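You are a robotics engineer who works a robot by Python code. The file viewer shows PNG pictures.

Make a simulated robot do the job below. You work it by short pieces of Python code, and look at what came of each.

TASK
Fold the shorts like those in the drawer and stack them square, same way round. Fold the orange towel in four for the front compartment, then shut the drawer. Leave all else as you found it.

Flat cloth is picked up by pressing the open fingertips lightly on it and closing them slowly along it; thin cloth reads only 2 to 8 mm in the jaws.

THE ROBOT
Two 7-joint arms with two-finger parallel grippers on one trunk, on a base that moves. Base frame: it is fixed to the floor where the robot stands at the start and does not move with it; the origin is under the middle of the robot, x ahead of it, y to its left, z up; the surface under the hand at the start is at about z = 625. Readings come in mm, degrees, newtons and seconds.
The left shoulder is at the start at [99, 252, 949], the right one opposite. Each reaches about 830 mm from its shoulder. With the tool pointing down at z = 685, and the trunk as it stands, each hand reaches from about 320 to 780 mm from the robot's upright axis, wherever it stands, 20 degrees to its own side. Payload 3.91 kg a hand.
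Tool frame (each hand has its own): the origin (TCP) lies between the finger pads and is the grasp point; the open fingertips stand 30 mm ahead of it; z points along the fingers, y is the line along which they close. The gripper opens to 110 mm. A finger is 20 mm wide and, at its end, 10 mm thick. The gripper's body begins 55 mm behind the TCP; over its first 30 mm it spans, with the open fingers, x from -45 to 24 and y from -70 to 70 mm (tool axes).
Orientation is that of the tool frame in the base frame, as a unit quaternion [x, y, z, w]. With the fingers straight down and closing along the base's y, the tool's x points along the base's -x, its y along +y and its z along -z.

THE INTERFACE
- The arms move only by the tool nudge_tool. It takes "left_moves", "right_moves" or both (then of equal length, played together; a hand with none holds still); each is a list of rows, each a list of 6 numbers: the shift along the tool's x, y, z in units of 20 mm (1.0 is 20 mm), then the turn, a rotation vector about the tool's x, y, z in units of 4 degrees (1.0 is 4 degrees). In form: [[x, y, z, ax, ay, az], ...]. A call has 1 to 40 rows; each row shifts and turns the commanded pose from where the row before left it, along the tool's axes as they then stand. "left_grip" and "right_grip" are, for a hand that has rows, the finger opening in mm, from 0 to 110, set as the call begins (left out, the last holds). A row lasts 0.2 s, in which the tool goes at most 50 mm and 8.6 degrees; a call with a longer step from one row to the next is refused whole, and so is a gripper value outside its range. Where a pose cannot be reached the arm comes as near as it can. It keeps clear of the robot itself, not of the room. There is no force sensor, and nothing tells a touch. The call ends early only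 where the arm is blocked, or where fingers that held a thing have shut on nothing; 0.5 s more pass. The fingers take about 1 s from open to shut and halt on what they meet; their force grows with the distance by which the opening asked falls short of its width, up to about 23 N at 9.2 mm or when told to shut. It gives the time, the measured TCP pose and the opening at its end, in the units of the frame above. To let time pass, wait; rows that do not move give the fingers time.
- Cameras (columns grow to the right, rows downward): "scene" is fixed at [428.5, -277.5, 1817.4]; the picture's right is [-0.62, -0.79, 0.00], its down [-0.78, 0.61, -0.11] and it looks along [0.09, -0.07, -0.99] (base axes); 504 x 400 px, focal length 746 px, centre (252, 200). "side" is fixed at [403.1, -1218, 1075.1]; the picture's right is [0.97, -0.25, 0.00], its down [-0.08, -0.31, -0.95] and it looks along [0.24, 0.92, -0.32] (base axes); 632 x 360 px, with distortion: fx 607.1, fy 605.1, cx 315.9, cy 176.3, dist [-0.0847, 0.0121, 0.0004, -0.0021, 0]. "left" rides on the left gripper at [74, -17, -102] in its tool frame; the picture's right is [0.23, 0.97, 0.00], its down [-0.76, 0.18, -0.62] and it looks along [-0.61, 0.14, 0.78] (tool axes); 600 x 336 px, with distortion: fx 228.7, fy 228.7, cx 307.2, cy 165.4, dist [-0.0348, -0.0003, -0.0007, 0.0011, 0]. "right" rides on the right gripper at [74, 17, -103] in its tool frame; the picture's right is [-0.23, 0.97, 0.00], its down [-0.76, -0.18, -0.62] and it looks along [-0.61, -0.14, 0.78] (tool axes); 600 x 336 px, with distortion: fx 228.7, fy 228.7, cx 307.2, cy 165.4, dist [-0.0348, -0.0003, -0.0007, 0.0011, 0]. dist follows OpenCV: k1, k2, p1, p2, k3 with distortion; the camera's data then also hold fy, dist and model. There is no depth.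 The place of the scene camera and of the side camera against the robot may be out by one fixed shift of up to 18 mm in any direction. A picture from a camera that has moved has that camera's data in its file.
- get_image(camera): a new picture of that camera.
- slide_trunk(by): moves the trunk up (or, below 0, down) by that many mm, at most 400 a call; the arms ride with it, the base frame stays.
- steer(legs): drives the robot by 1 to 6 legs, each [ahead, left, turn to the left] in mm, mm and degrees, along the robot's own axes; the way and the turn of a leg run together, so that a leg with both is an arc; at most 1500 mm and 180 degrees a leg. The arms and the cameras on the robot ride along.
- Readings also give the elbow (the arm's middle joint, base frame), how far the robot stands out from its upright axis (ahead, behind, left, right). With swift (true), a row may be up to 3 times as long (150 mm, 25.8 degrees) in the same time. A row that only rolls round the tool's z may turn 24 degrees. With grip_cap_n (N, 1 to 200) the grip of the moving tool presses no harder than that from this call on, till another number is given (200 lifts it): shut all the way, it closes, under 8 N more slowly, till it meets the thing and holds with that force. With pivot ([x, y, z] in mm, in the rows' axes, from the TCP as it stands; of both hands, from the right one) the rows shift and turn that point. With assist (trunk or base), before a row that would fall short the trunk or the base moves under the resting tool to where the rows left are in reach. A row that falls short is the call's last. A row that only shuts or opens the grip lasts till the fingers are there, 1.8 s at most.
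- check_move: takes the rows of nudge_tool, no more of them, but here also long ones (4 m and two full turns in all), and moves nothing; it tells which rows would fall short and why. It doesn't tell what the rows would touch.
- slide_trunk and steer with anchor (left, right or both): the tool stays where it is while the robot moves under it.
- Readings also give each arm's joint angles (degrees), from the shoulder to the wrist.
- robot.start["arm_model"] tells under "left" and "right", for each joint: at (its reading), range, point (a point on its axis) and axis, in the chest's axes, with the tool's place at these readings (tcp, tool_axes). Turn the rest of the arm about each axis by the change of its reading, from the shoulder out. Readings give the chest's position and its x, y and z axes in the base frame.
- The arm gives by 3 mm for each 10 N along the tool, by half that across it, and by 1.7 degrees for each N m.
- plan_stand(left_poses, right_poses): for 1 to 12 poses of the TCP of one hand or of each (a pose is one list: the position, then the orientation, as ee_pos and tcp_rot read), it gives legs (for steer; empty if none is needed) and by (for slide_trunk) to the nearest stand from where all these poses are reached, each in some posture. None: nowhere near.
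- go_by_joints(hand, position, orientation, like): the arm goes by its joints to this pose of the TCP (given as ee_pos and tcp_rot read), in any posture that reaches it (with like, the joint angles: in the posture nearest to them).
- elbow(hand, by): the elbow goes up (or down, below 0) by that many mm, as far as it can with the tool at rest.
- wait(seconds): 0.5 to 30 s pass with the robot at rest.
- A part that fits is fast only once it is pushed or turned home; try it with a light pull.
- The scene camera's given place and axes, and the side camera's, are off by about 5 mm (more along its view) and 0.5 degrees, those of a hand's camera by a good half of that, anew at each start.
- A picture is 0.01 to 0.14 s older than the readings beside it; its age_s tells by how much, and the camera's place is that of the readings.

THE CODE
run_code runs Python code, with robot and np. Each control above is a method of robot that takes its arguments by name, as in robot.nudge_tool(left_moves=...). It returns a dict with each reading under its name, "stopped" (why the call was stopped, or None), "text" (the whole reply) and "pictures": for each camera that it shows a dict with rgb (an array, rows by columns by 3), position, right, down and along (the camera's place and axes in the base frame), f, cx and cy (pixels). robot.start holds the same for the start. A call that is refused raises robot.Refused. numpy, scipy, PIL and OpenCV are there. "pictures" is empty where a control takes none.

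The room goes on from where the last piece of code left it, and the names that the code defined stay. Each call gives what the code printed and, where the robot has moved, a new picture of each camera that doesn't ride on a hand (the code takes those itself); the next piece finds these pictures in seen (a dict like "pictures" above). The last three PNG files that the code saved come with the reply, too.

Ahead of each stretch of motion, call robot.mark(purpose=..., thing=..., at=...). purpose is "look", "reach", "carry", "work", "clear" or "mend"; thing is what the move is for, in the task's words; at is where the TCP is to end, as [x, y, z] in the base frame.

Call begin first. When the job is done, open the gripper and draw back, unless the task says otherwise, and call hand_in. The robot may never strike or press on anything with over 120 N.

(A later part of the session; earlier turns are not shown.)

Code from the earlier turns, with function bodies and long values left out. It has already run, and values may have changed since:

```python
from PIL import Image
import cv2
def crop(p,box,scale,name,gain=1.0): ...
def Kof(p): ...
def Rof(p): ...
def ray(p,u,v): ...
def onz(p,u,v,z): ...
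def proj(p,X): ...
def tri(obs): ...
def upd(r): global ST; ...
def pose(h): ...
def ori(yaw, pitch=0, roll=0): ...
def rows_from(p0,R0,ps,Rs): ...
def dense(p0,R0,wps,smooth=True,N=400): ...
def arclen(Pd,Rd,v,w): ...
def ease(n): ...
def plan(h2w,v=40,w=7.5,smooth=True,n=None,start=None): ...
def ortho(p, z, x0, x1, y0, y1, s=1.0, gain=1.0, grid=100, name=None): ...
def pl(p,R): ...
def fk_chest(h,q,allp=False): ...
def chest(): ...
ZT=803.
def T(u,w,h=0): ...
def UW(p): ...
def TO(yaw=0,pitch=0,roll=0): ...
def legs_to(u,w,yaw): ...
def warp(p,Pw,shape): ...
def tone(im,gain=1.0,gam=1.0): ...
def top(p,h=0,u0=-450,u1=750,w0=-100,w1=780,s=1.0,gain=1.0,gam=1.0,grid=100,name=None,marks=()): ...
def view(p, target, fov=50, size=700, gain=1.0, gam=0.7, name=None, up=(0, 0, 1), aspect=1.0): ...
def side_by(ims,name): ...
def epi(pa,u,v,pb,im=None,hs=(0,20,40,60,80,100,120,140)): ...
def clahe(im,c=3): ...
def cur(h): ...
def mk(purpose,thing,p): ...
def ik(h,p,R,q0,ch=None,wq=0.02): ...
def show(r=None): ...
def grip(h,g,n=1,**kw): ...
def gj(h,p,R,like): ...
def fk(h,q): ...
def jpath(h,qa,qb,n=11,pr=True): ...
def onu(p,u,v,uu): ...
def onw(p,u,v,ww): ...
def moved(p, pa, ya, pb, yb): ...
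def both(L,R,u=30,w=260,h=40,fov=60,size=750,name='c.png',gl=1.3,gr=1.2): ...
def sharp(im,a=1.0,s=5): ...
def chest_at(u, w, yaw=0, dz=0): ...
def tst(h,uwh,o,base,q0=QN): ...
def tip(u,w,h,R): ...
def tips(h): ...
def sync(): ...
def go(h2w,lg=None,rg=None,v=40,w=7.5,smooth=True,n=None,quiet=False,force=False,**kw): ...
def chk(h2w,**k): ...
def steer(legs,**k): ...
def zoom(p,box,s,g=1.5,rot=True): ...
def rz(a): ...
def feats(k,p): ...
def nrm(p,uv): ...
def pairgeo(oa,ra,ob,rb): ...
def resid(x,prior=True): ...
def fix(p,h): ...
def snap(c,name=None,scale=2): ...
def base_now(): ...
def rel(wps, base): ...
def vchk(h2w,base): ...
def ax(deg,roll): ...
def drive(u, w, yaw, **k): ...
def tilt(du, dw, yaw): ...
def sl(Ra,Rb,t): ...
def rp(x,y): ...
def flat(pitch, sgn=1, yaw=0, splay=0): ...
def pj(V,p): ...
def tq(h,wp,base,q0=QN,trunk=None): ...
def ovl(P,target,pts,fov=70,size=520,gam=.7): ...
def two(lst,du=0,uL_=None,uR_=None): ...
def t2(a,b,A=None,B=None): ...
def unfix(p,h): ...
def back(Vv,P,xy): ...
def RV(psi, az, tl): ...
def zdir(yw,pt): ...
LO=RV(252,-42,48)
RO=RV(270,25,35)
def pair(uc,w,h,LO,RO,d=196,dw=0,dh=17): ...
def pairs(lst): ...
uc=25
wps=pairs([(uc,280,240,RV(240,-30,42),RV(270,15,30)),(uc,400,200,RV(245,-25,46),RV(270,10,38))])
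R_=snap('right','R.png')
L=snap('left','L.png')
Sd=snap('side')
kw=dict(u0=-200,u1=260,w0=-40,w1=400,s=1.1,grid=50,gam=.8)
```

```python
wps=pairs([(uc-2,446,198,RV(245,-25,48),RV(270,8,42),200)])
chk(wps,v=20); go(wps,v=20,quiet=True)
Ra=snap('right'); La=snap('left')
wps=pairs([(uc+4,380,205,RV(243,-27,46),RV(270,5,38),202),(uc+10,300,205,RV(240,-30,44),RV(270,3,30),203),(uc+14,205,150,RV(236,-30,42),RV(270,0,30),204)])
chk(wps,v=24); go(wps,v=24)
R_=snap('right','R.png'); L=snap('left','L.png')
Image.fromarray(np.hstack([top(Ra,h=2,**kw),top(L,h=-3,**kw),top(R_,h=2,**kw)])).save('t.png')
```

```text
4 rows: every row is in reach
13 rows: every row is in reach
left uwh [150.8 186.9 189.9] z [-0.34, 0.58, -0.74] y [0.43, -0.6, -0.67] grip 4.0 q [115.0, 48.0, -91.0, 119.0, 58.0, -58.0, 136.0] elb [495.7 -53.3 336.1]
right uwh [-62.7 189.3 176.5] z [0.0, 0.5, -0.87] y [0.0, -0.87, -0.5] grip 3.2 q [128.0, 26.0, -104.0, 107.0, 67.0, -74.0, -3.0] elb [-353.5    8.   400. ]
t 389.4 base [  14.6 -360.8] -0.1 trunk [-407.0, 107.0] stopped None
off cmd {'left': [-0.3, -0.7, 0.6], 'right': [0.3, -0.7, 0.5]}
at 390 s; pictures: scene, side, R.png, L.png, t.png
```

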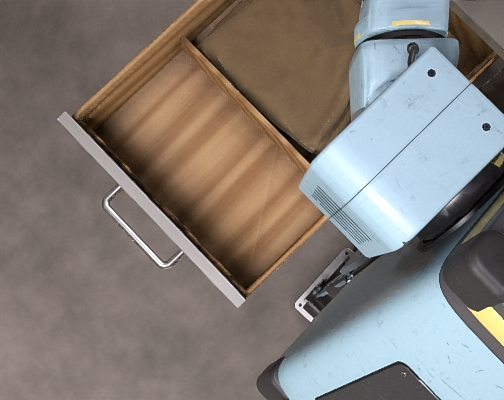

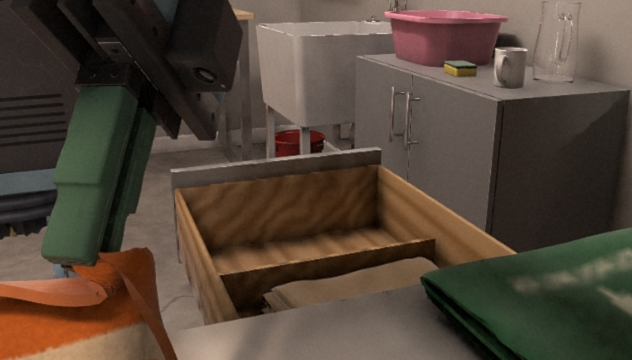

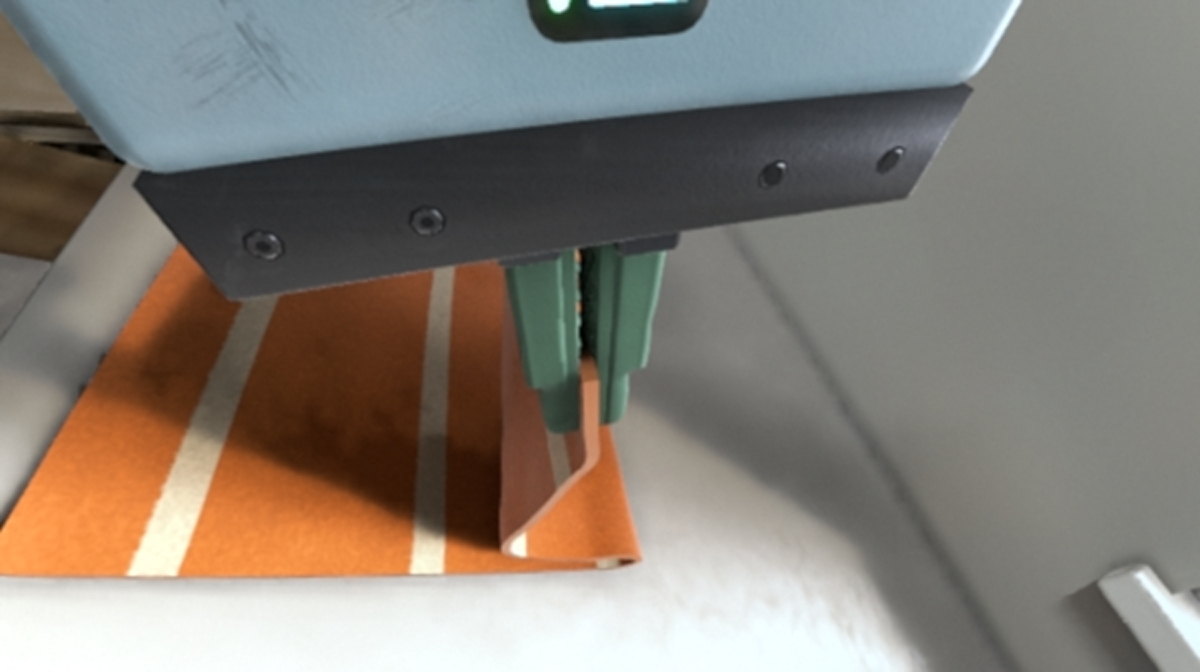

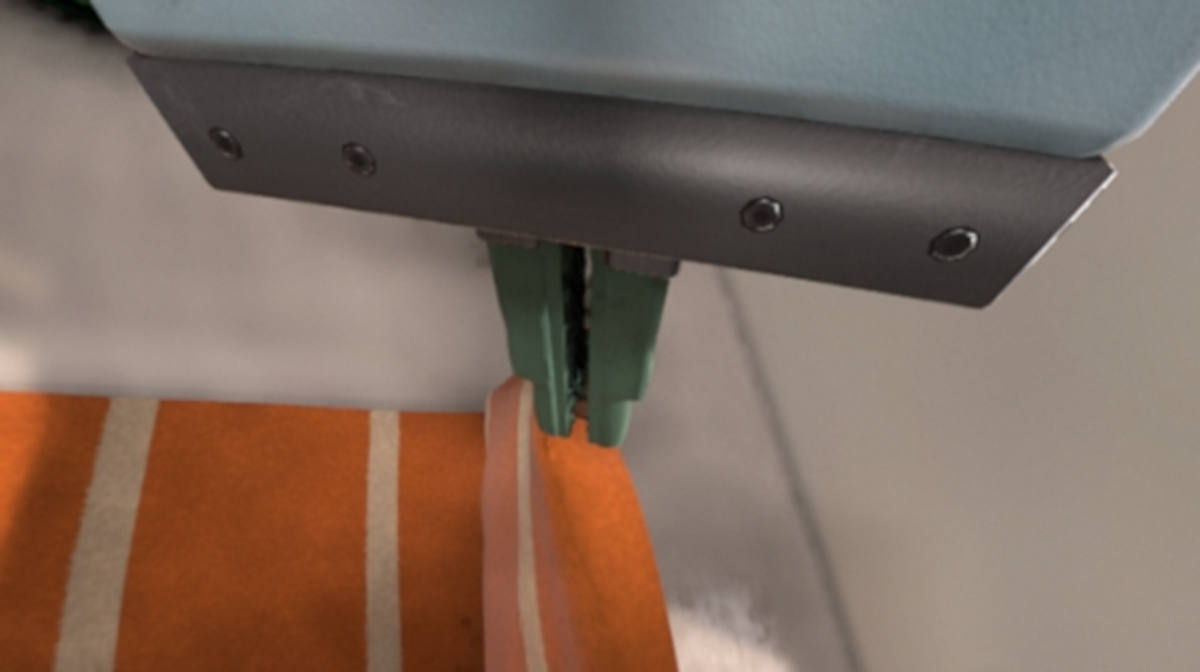

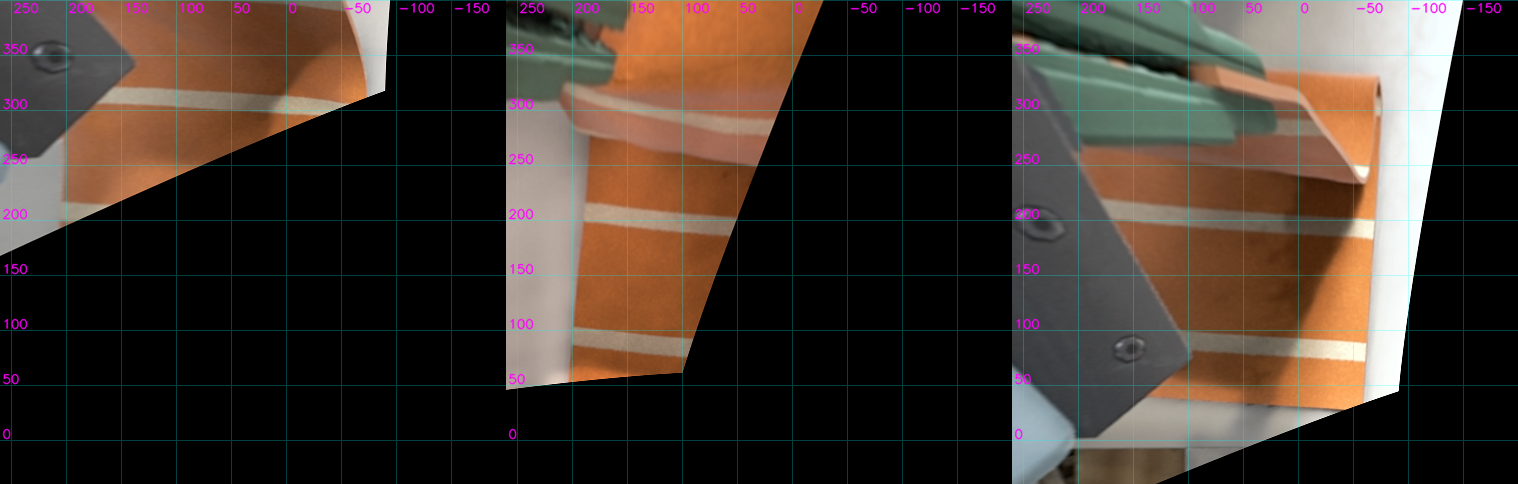

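```python
Sd=snap('side')
Image.fromarray(tone(cv2.resize(Sd['rgb'][150:360,0:260],None,fx=4,fy=4,interpolation=cv2.INTER_CUBIC),1.2,.7)).save('c.png')
print(tips('left'),tips('right'))
for xy in [(75,262),(150,248),(157,310),(178,358),(105,295),(0,283)]:
    print(xy,[np.round(onw(Sd,*xy,w)).tolist() for w in (205,220,235)])
```

```text
[140.6 204.4 167.8] [-62.5 204.4 150.5]
(75, 262) [[144.0, 205.0, 162.0], [145.0, 220.0, 169.0], [146.0, 235.0, 176.0]]
(150, 248) [[174.0, 205.0, 164.0], [173.0, 220.0, 170.0], [172.0, 235.0, 177.0]]
(157, 310) [[174.0, 205.0, 134.0], [173.0, 220.0, 143.0], [173.0, 235.0, 151.0]]
(178, 358) [[181.0, 205.0, 108.0], [180.0, 220.0, 118.0], [179.0, 235.0, 128.0]]
(105, 295) [[154.0, 205.0, 145.0], [154.0, 220.0, 153.0], [155.0, 235.0, 161.0]]
(0, 283) [[116.0, 205.0, 158.0], [118.0, 220.0, 165.0], [121.0, 235.0, 172.0]]
at 390 s; pictures: c.png
```

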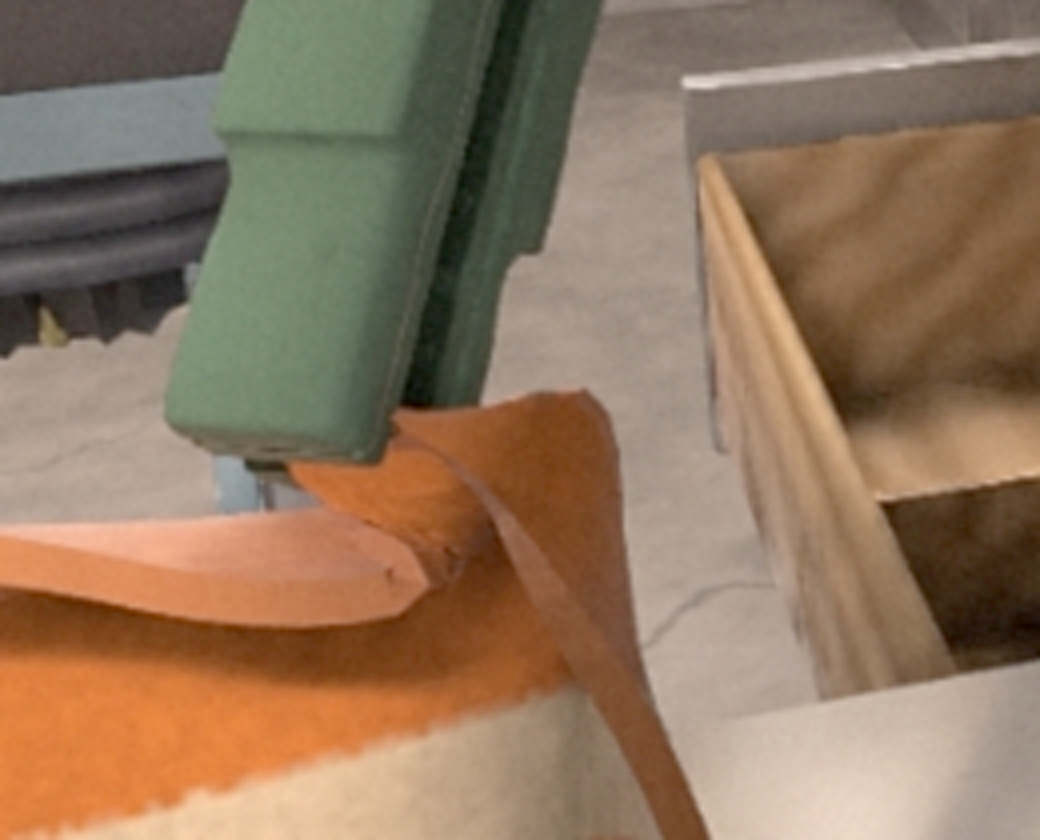

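```python
wl=[tip(160,162,160,RV(238,-32,44)),tip(178,100,100,RV(238,-34,46)),tip(187,62,45,RV(238,-36,48))]
wr=[tip(-56,160,150,RV(270,0,36)),tip(-51,105,92,RV(271,-1,44)),tip(-48,70,42,RV(272,-2,50))]
wps={'left':wl,'right':wr}
r=chk(wps,v=20)
mk('work','orange towel',tip(-47,59,14,RV(272,-2,52))[0])
go(wps,v=20)
R_=snap('right','R.png'); L=snap('left','L.png'); Sd=snap('side')
Image.fromarray(tone(cv2.resize(Sd['rgb'][150:360,0:330],None,fx=3,fy=3,interpolation=cv2.INTER_CUBIC),1.2,.7)).save('c.png')
```

```text
12 rows: every row is in reach
left uwh [194.8  42.6  66.3] z [-0.45, 0.59, -0.66] y [0.34, -0.58, -0.74] grip 4.0 q [90.0, 68.0, -98.0, 141.0, 16.0, -46.0, 156.0] elb [ 565.3 -162.8  270. ]
right uwh [-44.1  45.7  62.4] z [-0.02, 0.77, -0.64] y [-0.04, -0.64, -0.76] grip 3.0 q [115.0, 13.0, -123.0, 131.0, 26.0, -98.0, 37.0] elb [-287.5   30.1  318.1]
t 392.4 base [  14.6 -360.8] -0.1 trunk [-407.0, 107.0] stopped None
off cmd {'left': [-5.3, -1.4, 1.2], 'right': [3.1, -1.4, 1.1]}
at 392 s; pictures: scene, side, R.png, L.png, c.png
```

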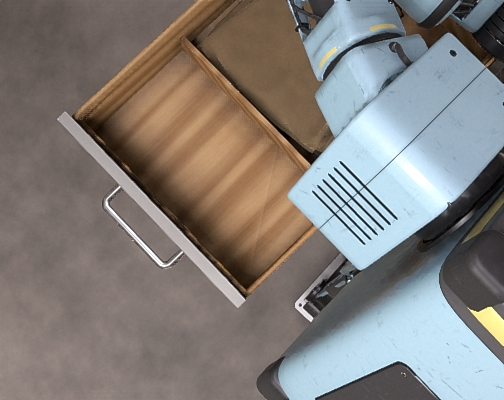

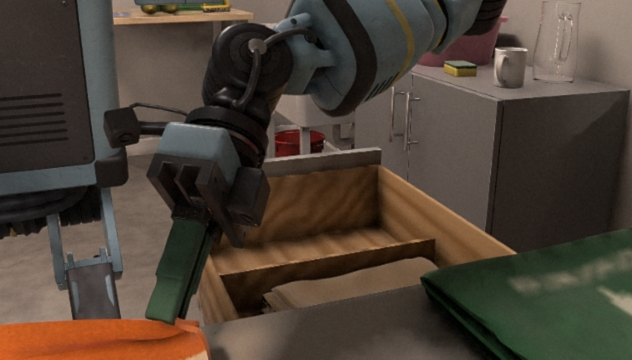

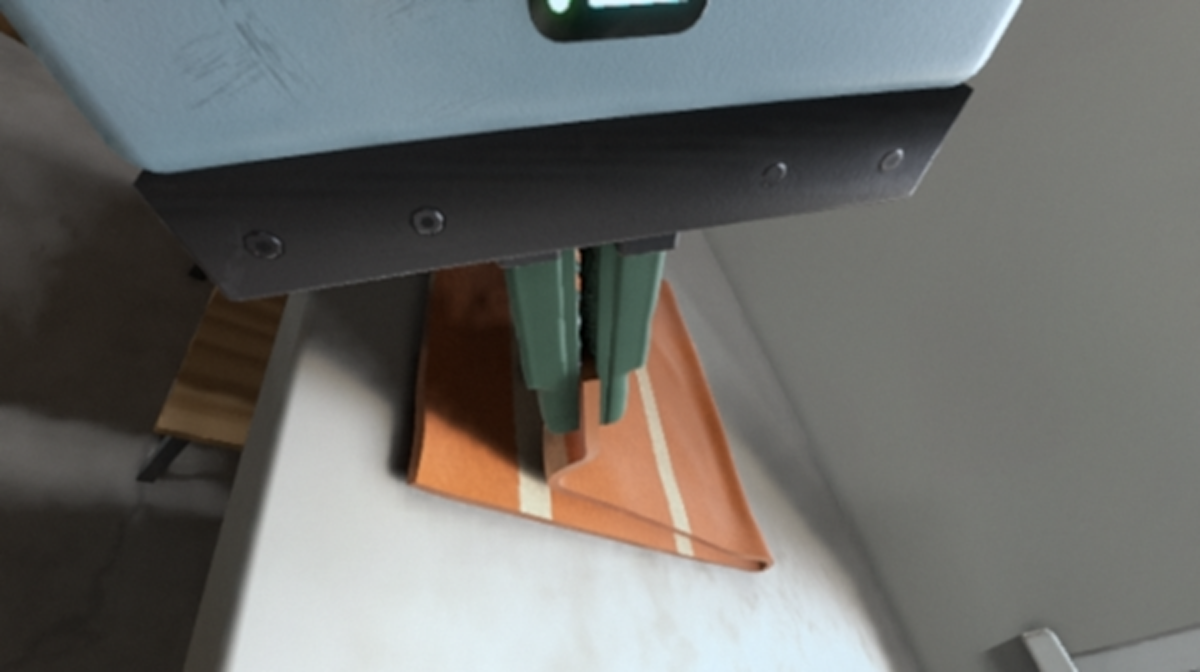

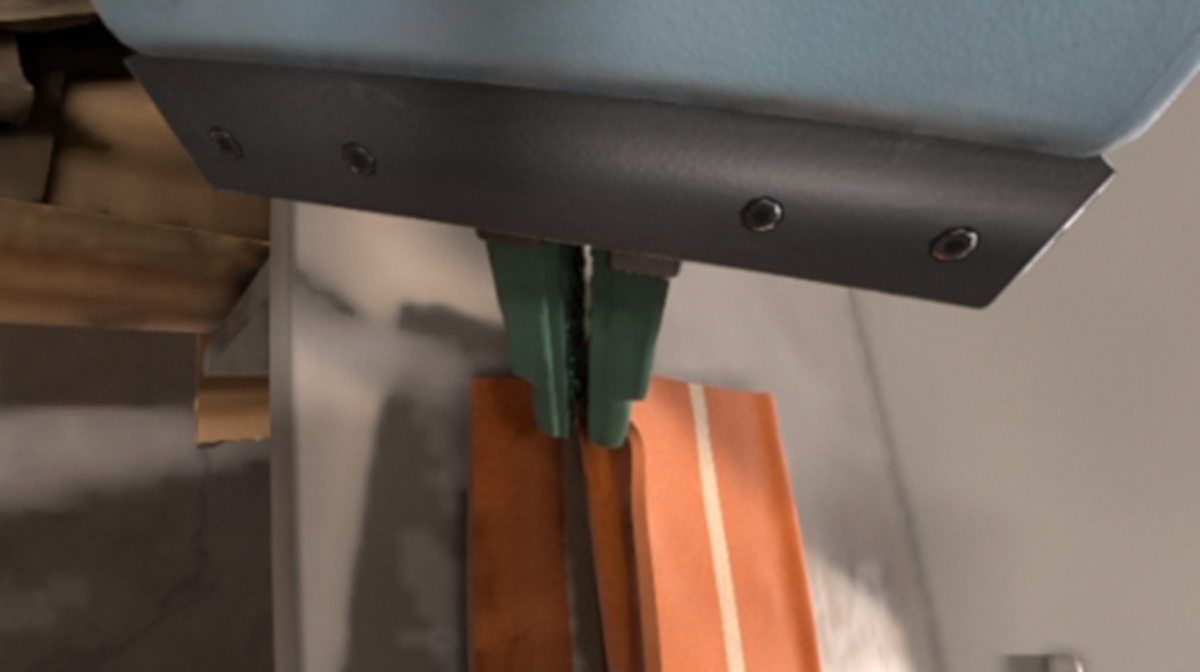

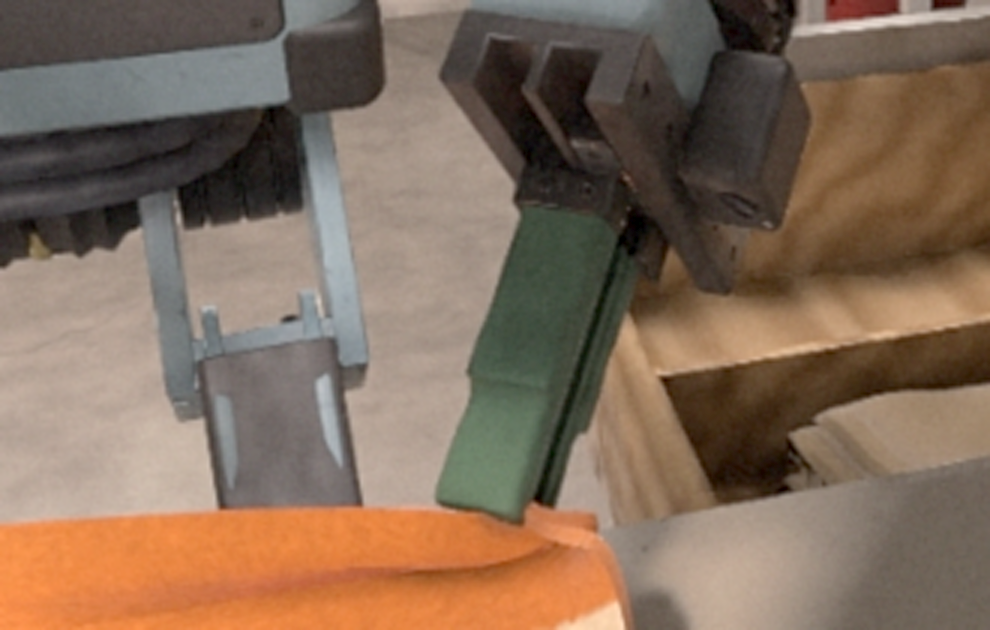

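```python
print(tips('left'),tips('right'))
for nm,xy in dict(D=(412,484),s5a=(521,514),s5b=(552,521),upper_s2=(686,556),fold=(770,566),foldL=(668,281)).items(): print('R',nm,np.round(UW(onz(R_,*rp(*xy),ZT+2)),1),np.round(UW(onz(R_,*rp(*xy),ZT+8)),1))
for nm,xy in dict(C=(472,378),upper_s2=(695,385),fold=(772,394),end=(470,670),s5=(590,670)).items(): print('L',nm,np.round(UW(onz(L,*rp(*xy),ZT-3)),1),np.round(UW(onz(L,*rp(*xy),ZT+3)),1))
kw=dict(u0=-120,u1=260,w0=-40,w1=400,s=1.5,grid=50,gam=.8)
Image.fromarray(np.hstack([top(L,h=0,**kw),top(R_,h=5,**kw)])).save('t.png')
```

```text
[181.2  60.4  46.4] [-44.6  68.6  43.1]
R D [-60.8  30.5   2. ] [-63.8  26.7   8. ]
R s5a [-64.3  74.4   2. ] [-67.1  68.3   8. ]
R s5b [-65.1  90.4   2. ] [-67.8  83.5   8. ]
R upper_s2 [-72.6 191.1   2. ] [-74.9 179.    8. ]
R fold [-73.5 314.9   2. ] [-75.8 296.4   8. ]
R foldL [236.2 347.9   2. ] [217.9 327.7   8. ]
L C [202.1  50.4  -3. ] [201.   46.5   3. ]
L upper_s2 [195.3 219.1  -3. ] [194.6 208.7   3. ]
L fold [184.5 344.6  -3. ] [184.1 329.2   3. ]
L end [101.9  38.5  -3. ] [104.8  35.    3. ]
L s5 [78.3 93.3 -3. ] [82.1 87.7  3. ]
at 392 s; pictures: t.png
```

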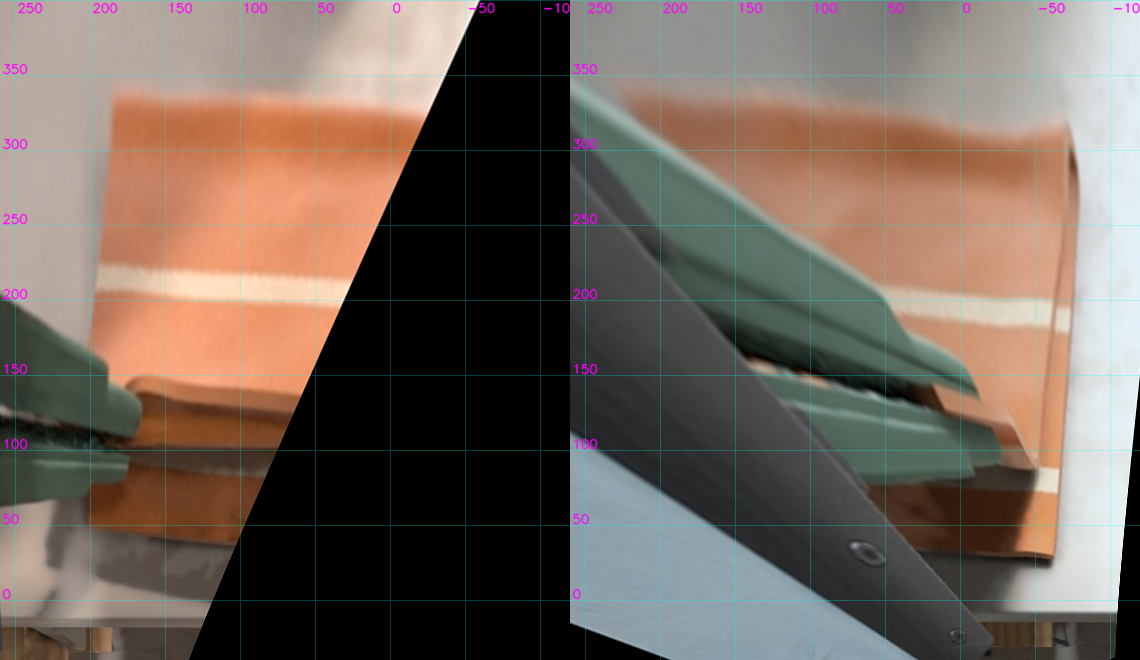

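```python
LO=RV(238,-36,48); RO=RV(272,-2,50)
go({'left':[tip(179,52,14,LO)],'right':[tip(-47,57,19,RO)]},v=12)
wps={'left':[tip(196,34,22,LO),tip(215,5,75,RV(225,-30,35)),tip(215,10,150,RV(205,-20,22))],'right':[tip(-49,32,27,RO),tip(-52,10,70,RV(262,0,35)),tip(-40,20,150,RV(235,0,15))]}
chk(wps,v=25)
mk('clear','orange towel',wps['right'][-1][0])
grip(['left','right'],18)
go(wps,v=25)
R_=snap('right','R.png'); L=snap('left','L.png')
Image.fromarray(np.hstack([top(L,h=0,**kw),top(R_,h=5,**kw)])).save('t.png')
```

```text
left uwh [189.   33.8  35.6] z [-0.45, 0.6, -0.67] y [0.34, -0.58, -0.74] grip 4.2 q [84.0, 65.0, -98.0, 139.0, 9.0, -46.0, 159.0] elb [ 558.1 -160.4  249.9]
right uwh [-45.   32.9  38.9] z [-0.02, 0.76, -0.64] y [-0.04, -0.64, -0.76] grip 3.0 q [111.0, 12.0, -125.0, 130.0, 23.0, -100.0, 39.0] elb [-279.4   29.1  296. ]
t 393.6 base [  14.6 -360.8] -0.1 trunk [-407.0, 107.0] stopped None
off cmd {'left': [-3.1, -0.2, 1.5], 'right': [1.2, -1.1, 0.6]}
10 rows: left hand would fall short: row 3, 4, 5, 6, 7, 8, 9 (row 3: joint 4 at its end (1 is at the shoulder); short by 13.0 mm and 4.0 degrees; the last pose is in reach with the trunk moved by 100.0 mm; with assist the robot looks for a place from which the rows are in reach)
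grip [18.2, 18.0] None
Traceback (most recent call last):
  File "code166", line 7, in <module>
    go(wps,v=25)
    ~~^^^^^^^^^^
  File "code35", line 10, in go
    if 'every row is in reach' not in c['text'] or 'short' in c['text']: raise RuntimeError(c['text'])
                                                                         ^^^^^^^^^^^^^^^^^^^^^^^^^^^^^
RuntimeError: left hand would fall short: row 3, 4, 5, 6, 7, 8, 9 (row 3: joint 4 at its end (1 is at the shoulder); short by 13.0 mm and 4.0 degrees; the last pose is in reach with the trunk moved by 100.0 mm; with assist the robot looks for a place from which the rows are in reach)
at 394 s; pictures: scene, side
```

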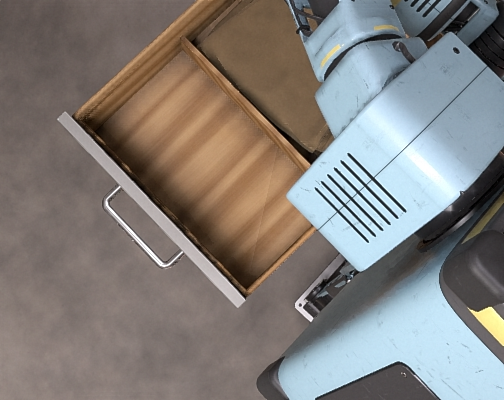

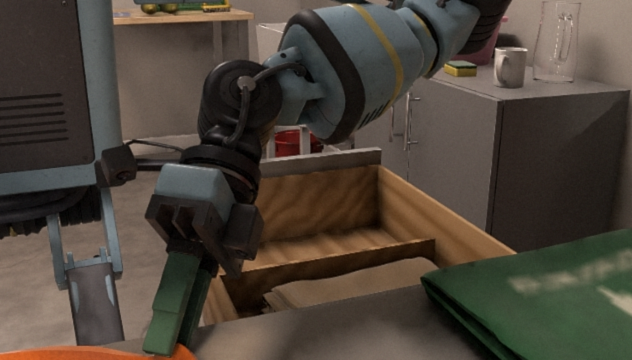

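```python
wps['left']=[tip(190,38,24,RV(236,-35,41)),tip(196,25,70,RV(222,-30,26)),tip(185,45,190,RV(190,-20,8))]
r=chk(wps,v=25)
go(wps,v=25)
R_=snap('right','R.png'); L=snap('left','L.png')
Image.fromarray(np.hstack([top(L,h=0,**kw),top(R_,h=5,**kw)])).save('t.png')
```

```text
11 rows: left hand would fall short: row 4 (row 4: joint 4 at its end (1 is at the shoulder); short by 18.0 mm and 7.0 degrees; another posture of the arm reaches the last pose; with assist the robot looks for a place from which the rows are in reach)
Traceback (most recent call last):
  File "code167", line 3, in <module>
    go(wps,v=25)
    ~~^^^^^^^^^^
  File "code35", line 10, in go
    if 'every row is in reach' not in c['text'] or 'short' in c['text']: raise RuntimeError(c['text'])
                                                                         ^^^^^^^^^^^^^^^^^^^^^^^^^^^^^
RuntimeError: left hand would fall short: row 4 (row 4: joint 4 at its end (1 is at the shoulder); short by 18.0 mm and 7.0 degrees; another posture of the arm reaches the last pose; with assist the robot looks for a place from which the rows are in reach)
at 394 s; pictures: scene, side
```

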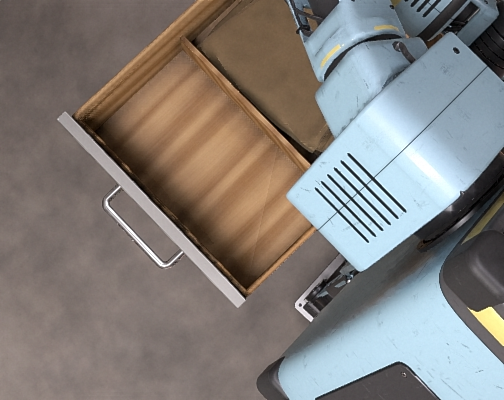

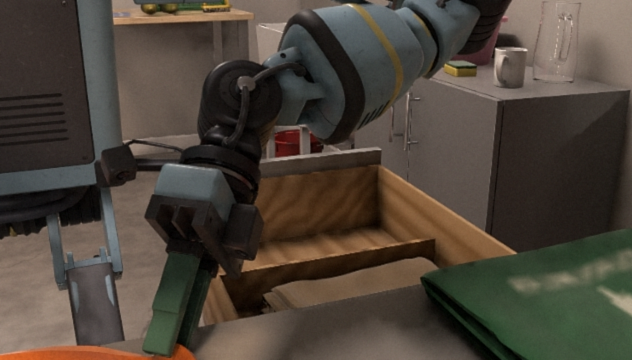

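```python
wps['left']=[tip(187,42,26,RV(236,-35,38)),tip(190,40,70,RV(224,-30,18)),tip(180,55,190,RV(190,-20,4))]
r=chk(wps,v=25)
go(wps,v=25)
R_=snap('right','R.png'); L=snap('left','L.png')
Image.fromarray(np.hstack([top(L,h=0,**kw),top(R_,h=5,**kw)])).save('t.png')
```

```text
12 rows: every row is in reach
left uwh [180.6  53.8 220.2] z [-0.02, 0.06, -1.0] y [0.98, -0.17, -0.03] grip 18.2 q [130.0, 44.0, -92.0, 123.0, 99.0, -89.0, 89.0] elb [480.3 -46.7 400.2]
right uwh [-40.2  12.3 178.8] z [0.0, 0.25, -0.97] y [0.57, -0.79, -0.21] grip 18.0 q [115.0, 24.0, -84.0, 130.0, 78.0, -98.0, 49.0] elb [-343.3   17.3  337. ]
t 397.2 base [  14.6 -360.8] -0.1 trunk [-407.0, 107.0] stopped None
off cmd {'left': [-0.1, 0.8, 0.3], 'right': [-0.2, 0.1, -0.2]}
at 397 s; pictures: scene, side, R.png, L.png, t.png
```

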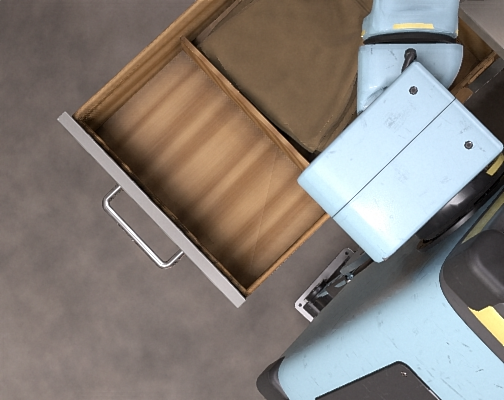

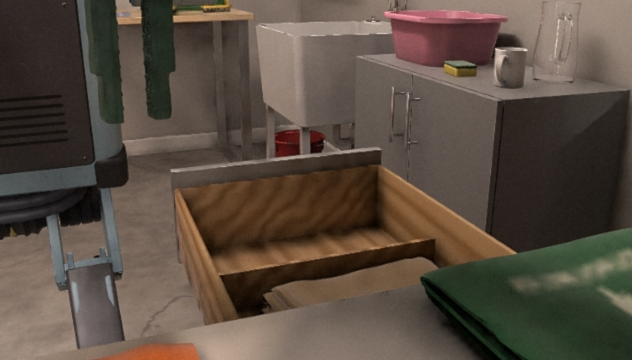

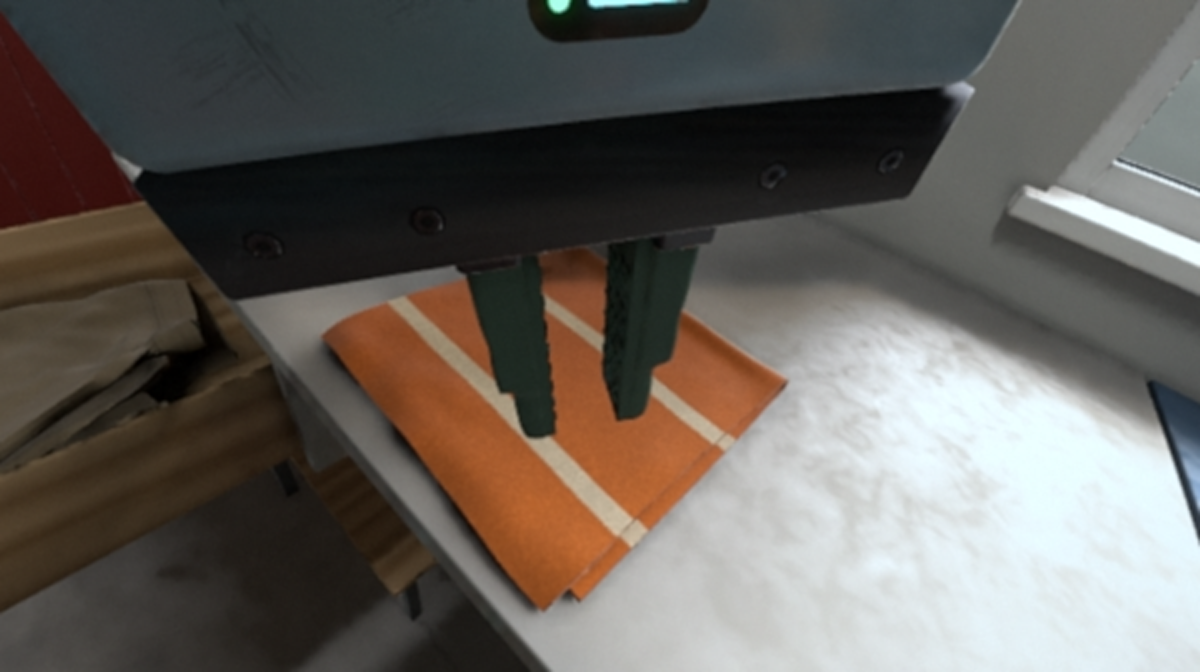

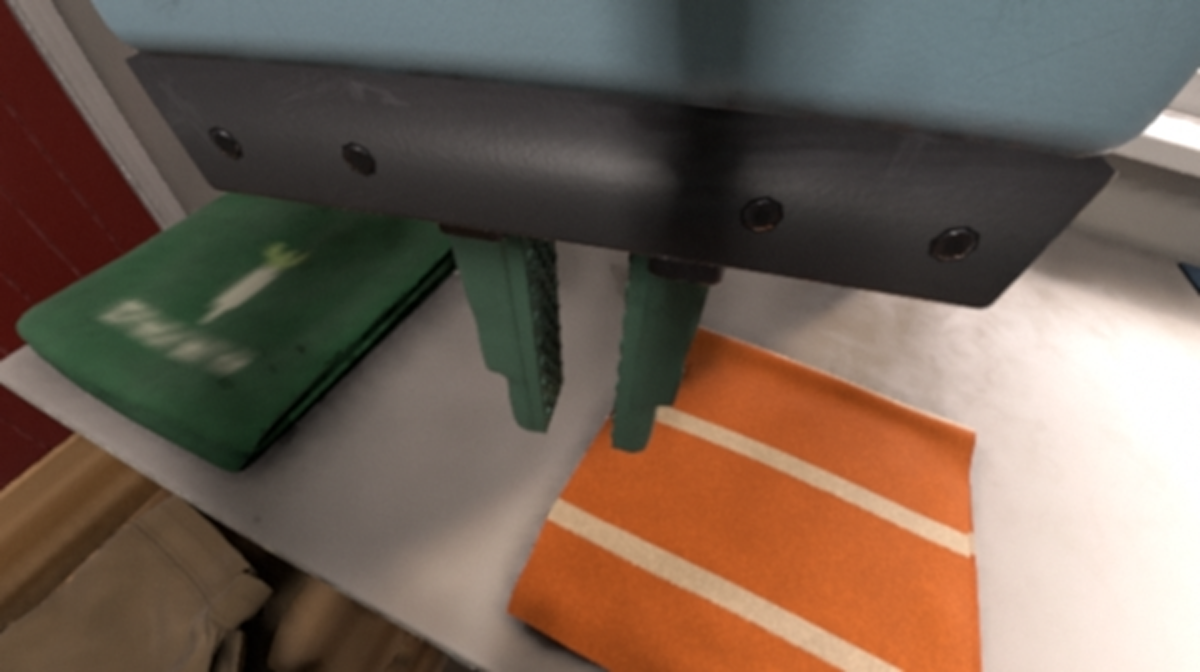

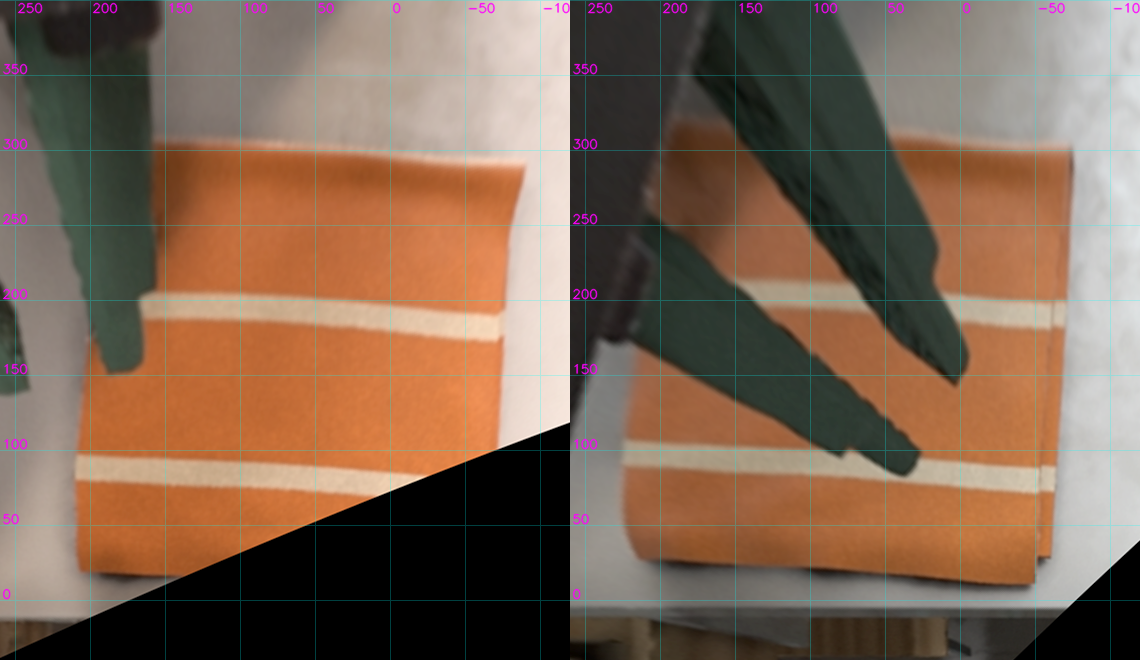

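```python
cR=np.array([70,162.])
wps={'right':[tip(25,100,110,TO(20,4)),tip(*cR,45,TO(-3)),tip(*cR,3.5,TO(-3))],'left':[tip(265,70,270,TO(-62,-2))]}
r=chk(wps,v=30)
mk('reach','orange towel',wps['right'][-1][0])
go(wps,v=30,lg=100,rg=108)
L=snap('left','L.png'); print(tips('right'))
```

```text
12 rows: every row is in reach
left uwh [264.3  70.3 299.7] z [0.03, -0.02, -1.0] y [0.47, 0.88, -0.0] grip 99.8 q [132.0, 52.0, -83.0, 114.0, 107.0, -106.0, 2.0] elb [512.7 -80.5 408. ]
right uwh [ 69.9 161.7  36.9] z [0.0, 0.0, -1.0] y [1.0, 0.05, 0.0] grip 107.5 q [101.0, -0.0, -88.0, 68.0, 75.0, -86.0, 72.0] elb [-204.5   22.5  254.8]
t 400.1 base [  14.5 -360.8] -0.1 trunk [-407.0, 107.0] stopped None
off cmd {'right': [-0.1, -0.3, 3.4], 'left': [0.2, -0.2, -0.3]}
[ 70.  161.8   6.9]
at 400 s; pictures: scene, side, L.png
```

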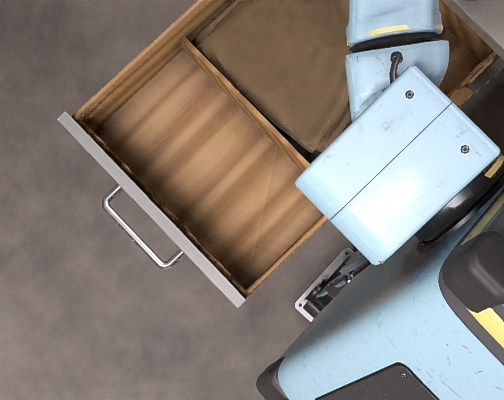

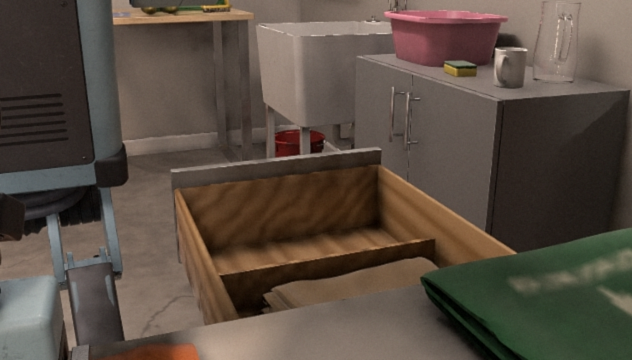

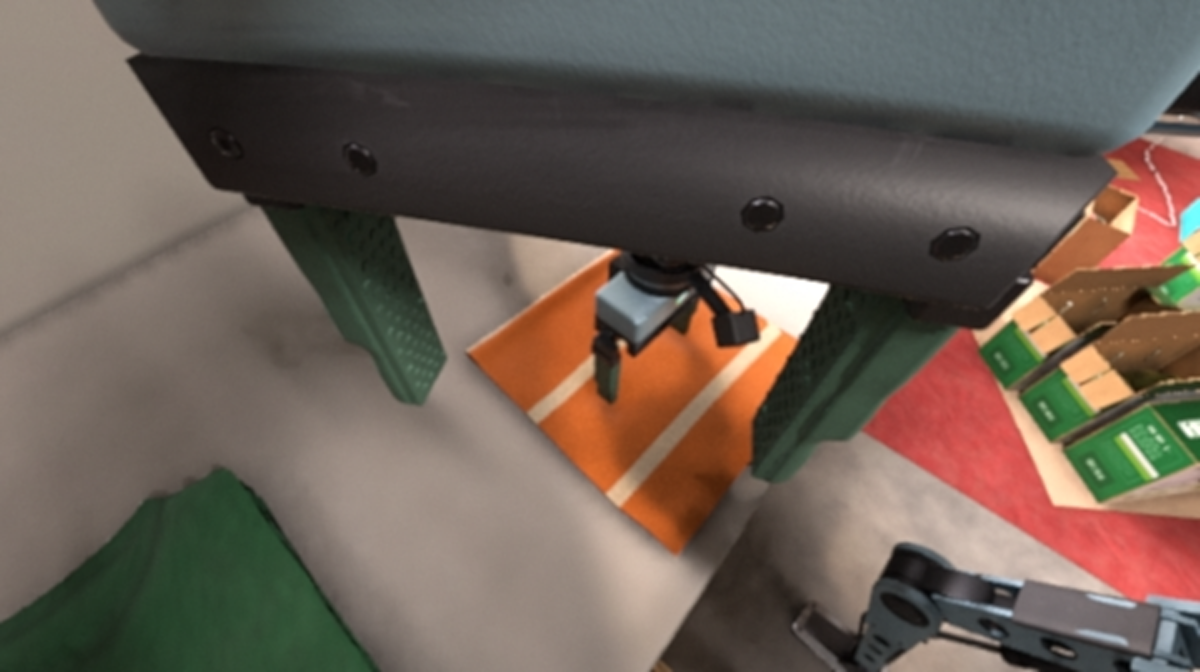

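```python
mk('work','orange towel',tip(30,98,5,TO(90))[0])
wps={'right':[tip(65,162,4.8,TO(22)),tip(57,158,4.8,TO(47))]}
go(wps,v=12,w=5)
L=snap('left','L.png')
kw=dict(u0=-180,u1=280,w0=-80,w1=380,s=1.5,grid=50,gam=.8)
top(L,h=0,name='t.png',**kw);
```

```text
left uwh [264.1  70.4 299.6] z [0.03, -0.02, -1.0] y [0.47, 0.88, 0.0] grip 99.8 q [132.0, 52.0, -83.0, 114.0, 107.0, -106.0, 2.0] elb [512.8 -80.5 407. ]
right uwh [ 57.6 158.   37.2] z [0.0, -0.01, -1.0] y [0.69, -0.73, 0.01] grip 107.5 q [102.0, 2.0, -90.0, 71.0, 77.0, -85.0, 23.0] elb [-218.4   25.   260.9]
t 402.8 base [  14.5 -360.8] -0.1 trunk [-407.0, 107.0] stopped None
off cmd {'right': [0.6, 0.0, 2.4]}
at 403 s; pictures: scene, side, L.png, t.png
```

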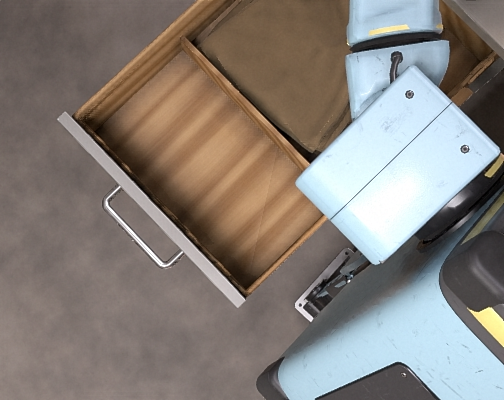

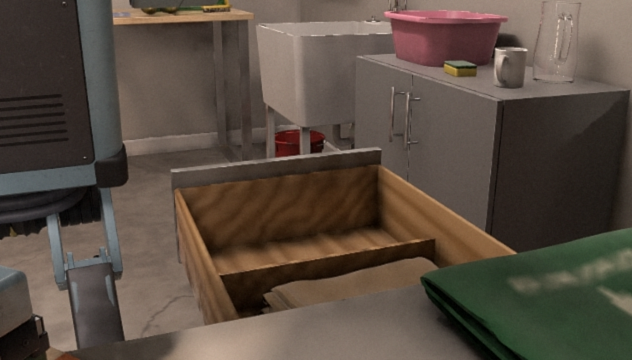

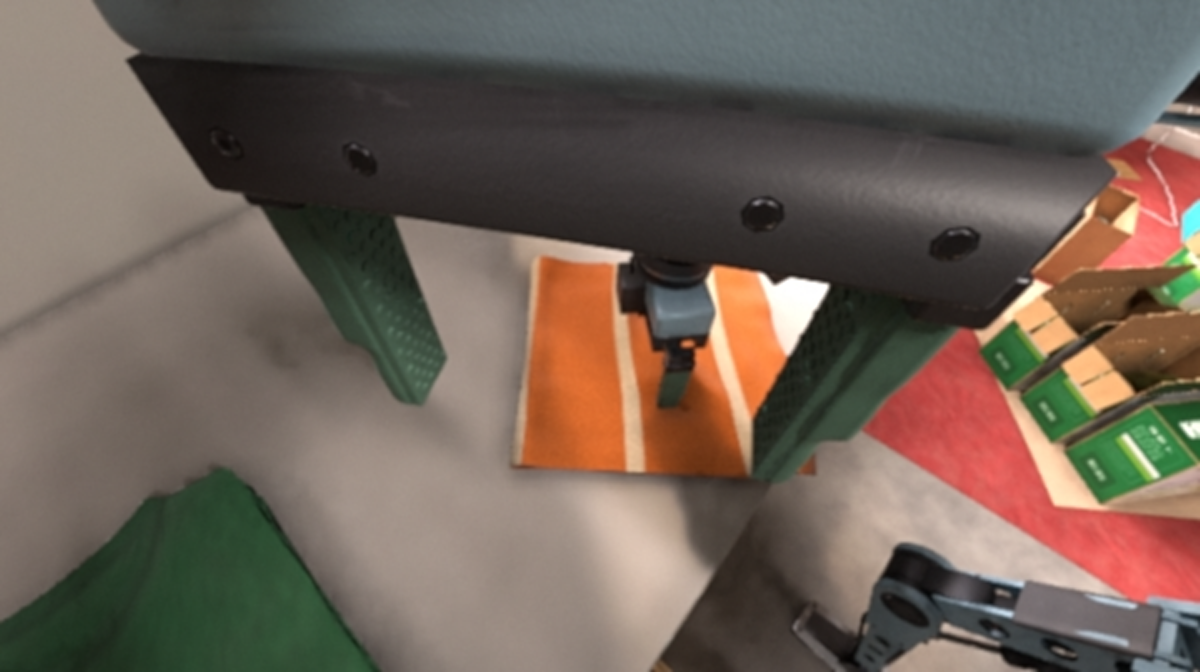

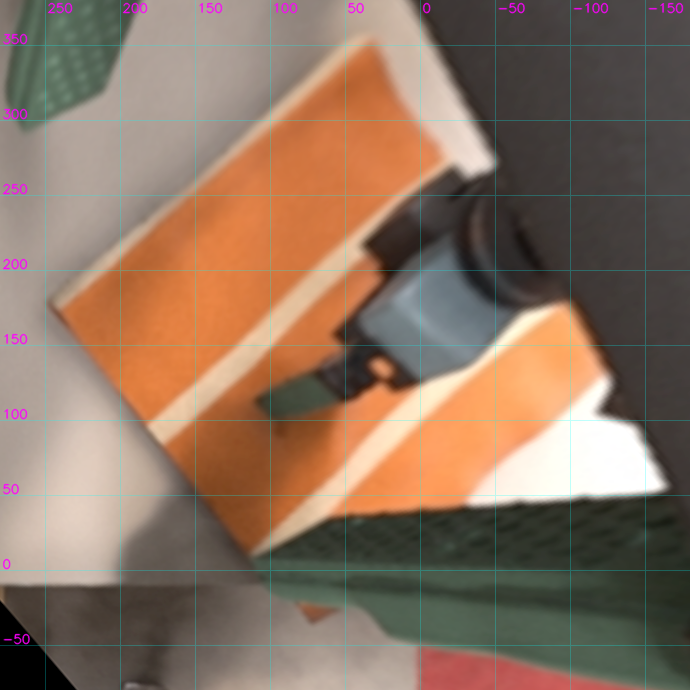

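```python
wps={'right':[tip(48,146,4.8,TO(72)),tip(38,120,4.8,TO(90)),tip(30,89,4.8,TO(96))]}
chk(wps,v=12,w=5); go(wps,v=12,w=5)
L=snap('left','L.png'); R_=snap('right','R.png')
Image.fromarray(np.hstack([top(L,h=0,**kw),top(R_,h=6,**kw)])).save('t.png')
```

```text
13 rows: every row is in reach
left uwh [264.3  70.7 299.4] z [0.03, -0.02, -1.0] y [0.47, 0.88, 0.0] grip 99.8 q [132.0, 52.0, -83.0, 114.0, 107.0, -106.0, 2.0] elb [512.8 -80.5 407. ]
right uwh [30.3 90.  37.5] z [0.0, 0.01, -1.0] y [-0.1, -0.99, -0.01] grip 107.5 q [104.0, 11.0, -95.0, 93.0, 77.0, -83.0, -12.0] elb [-269.8   26.   269. ]
t 405.7 base [  14.6 -360.8] -0.1 trunk [-407.0, 107.0] stopped None
off cmd {'right': [0.3, 1.0, 2.7]}
at 406 s; pictures: scene, side, L.png, R.png, t.png
```

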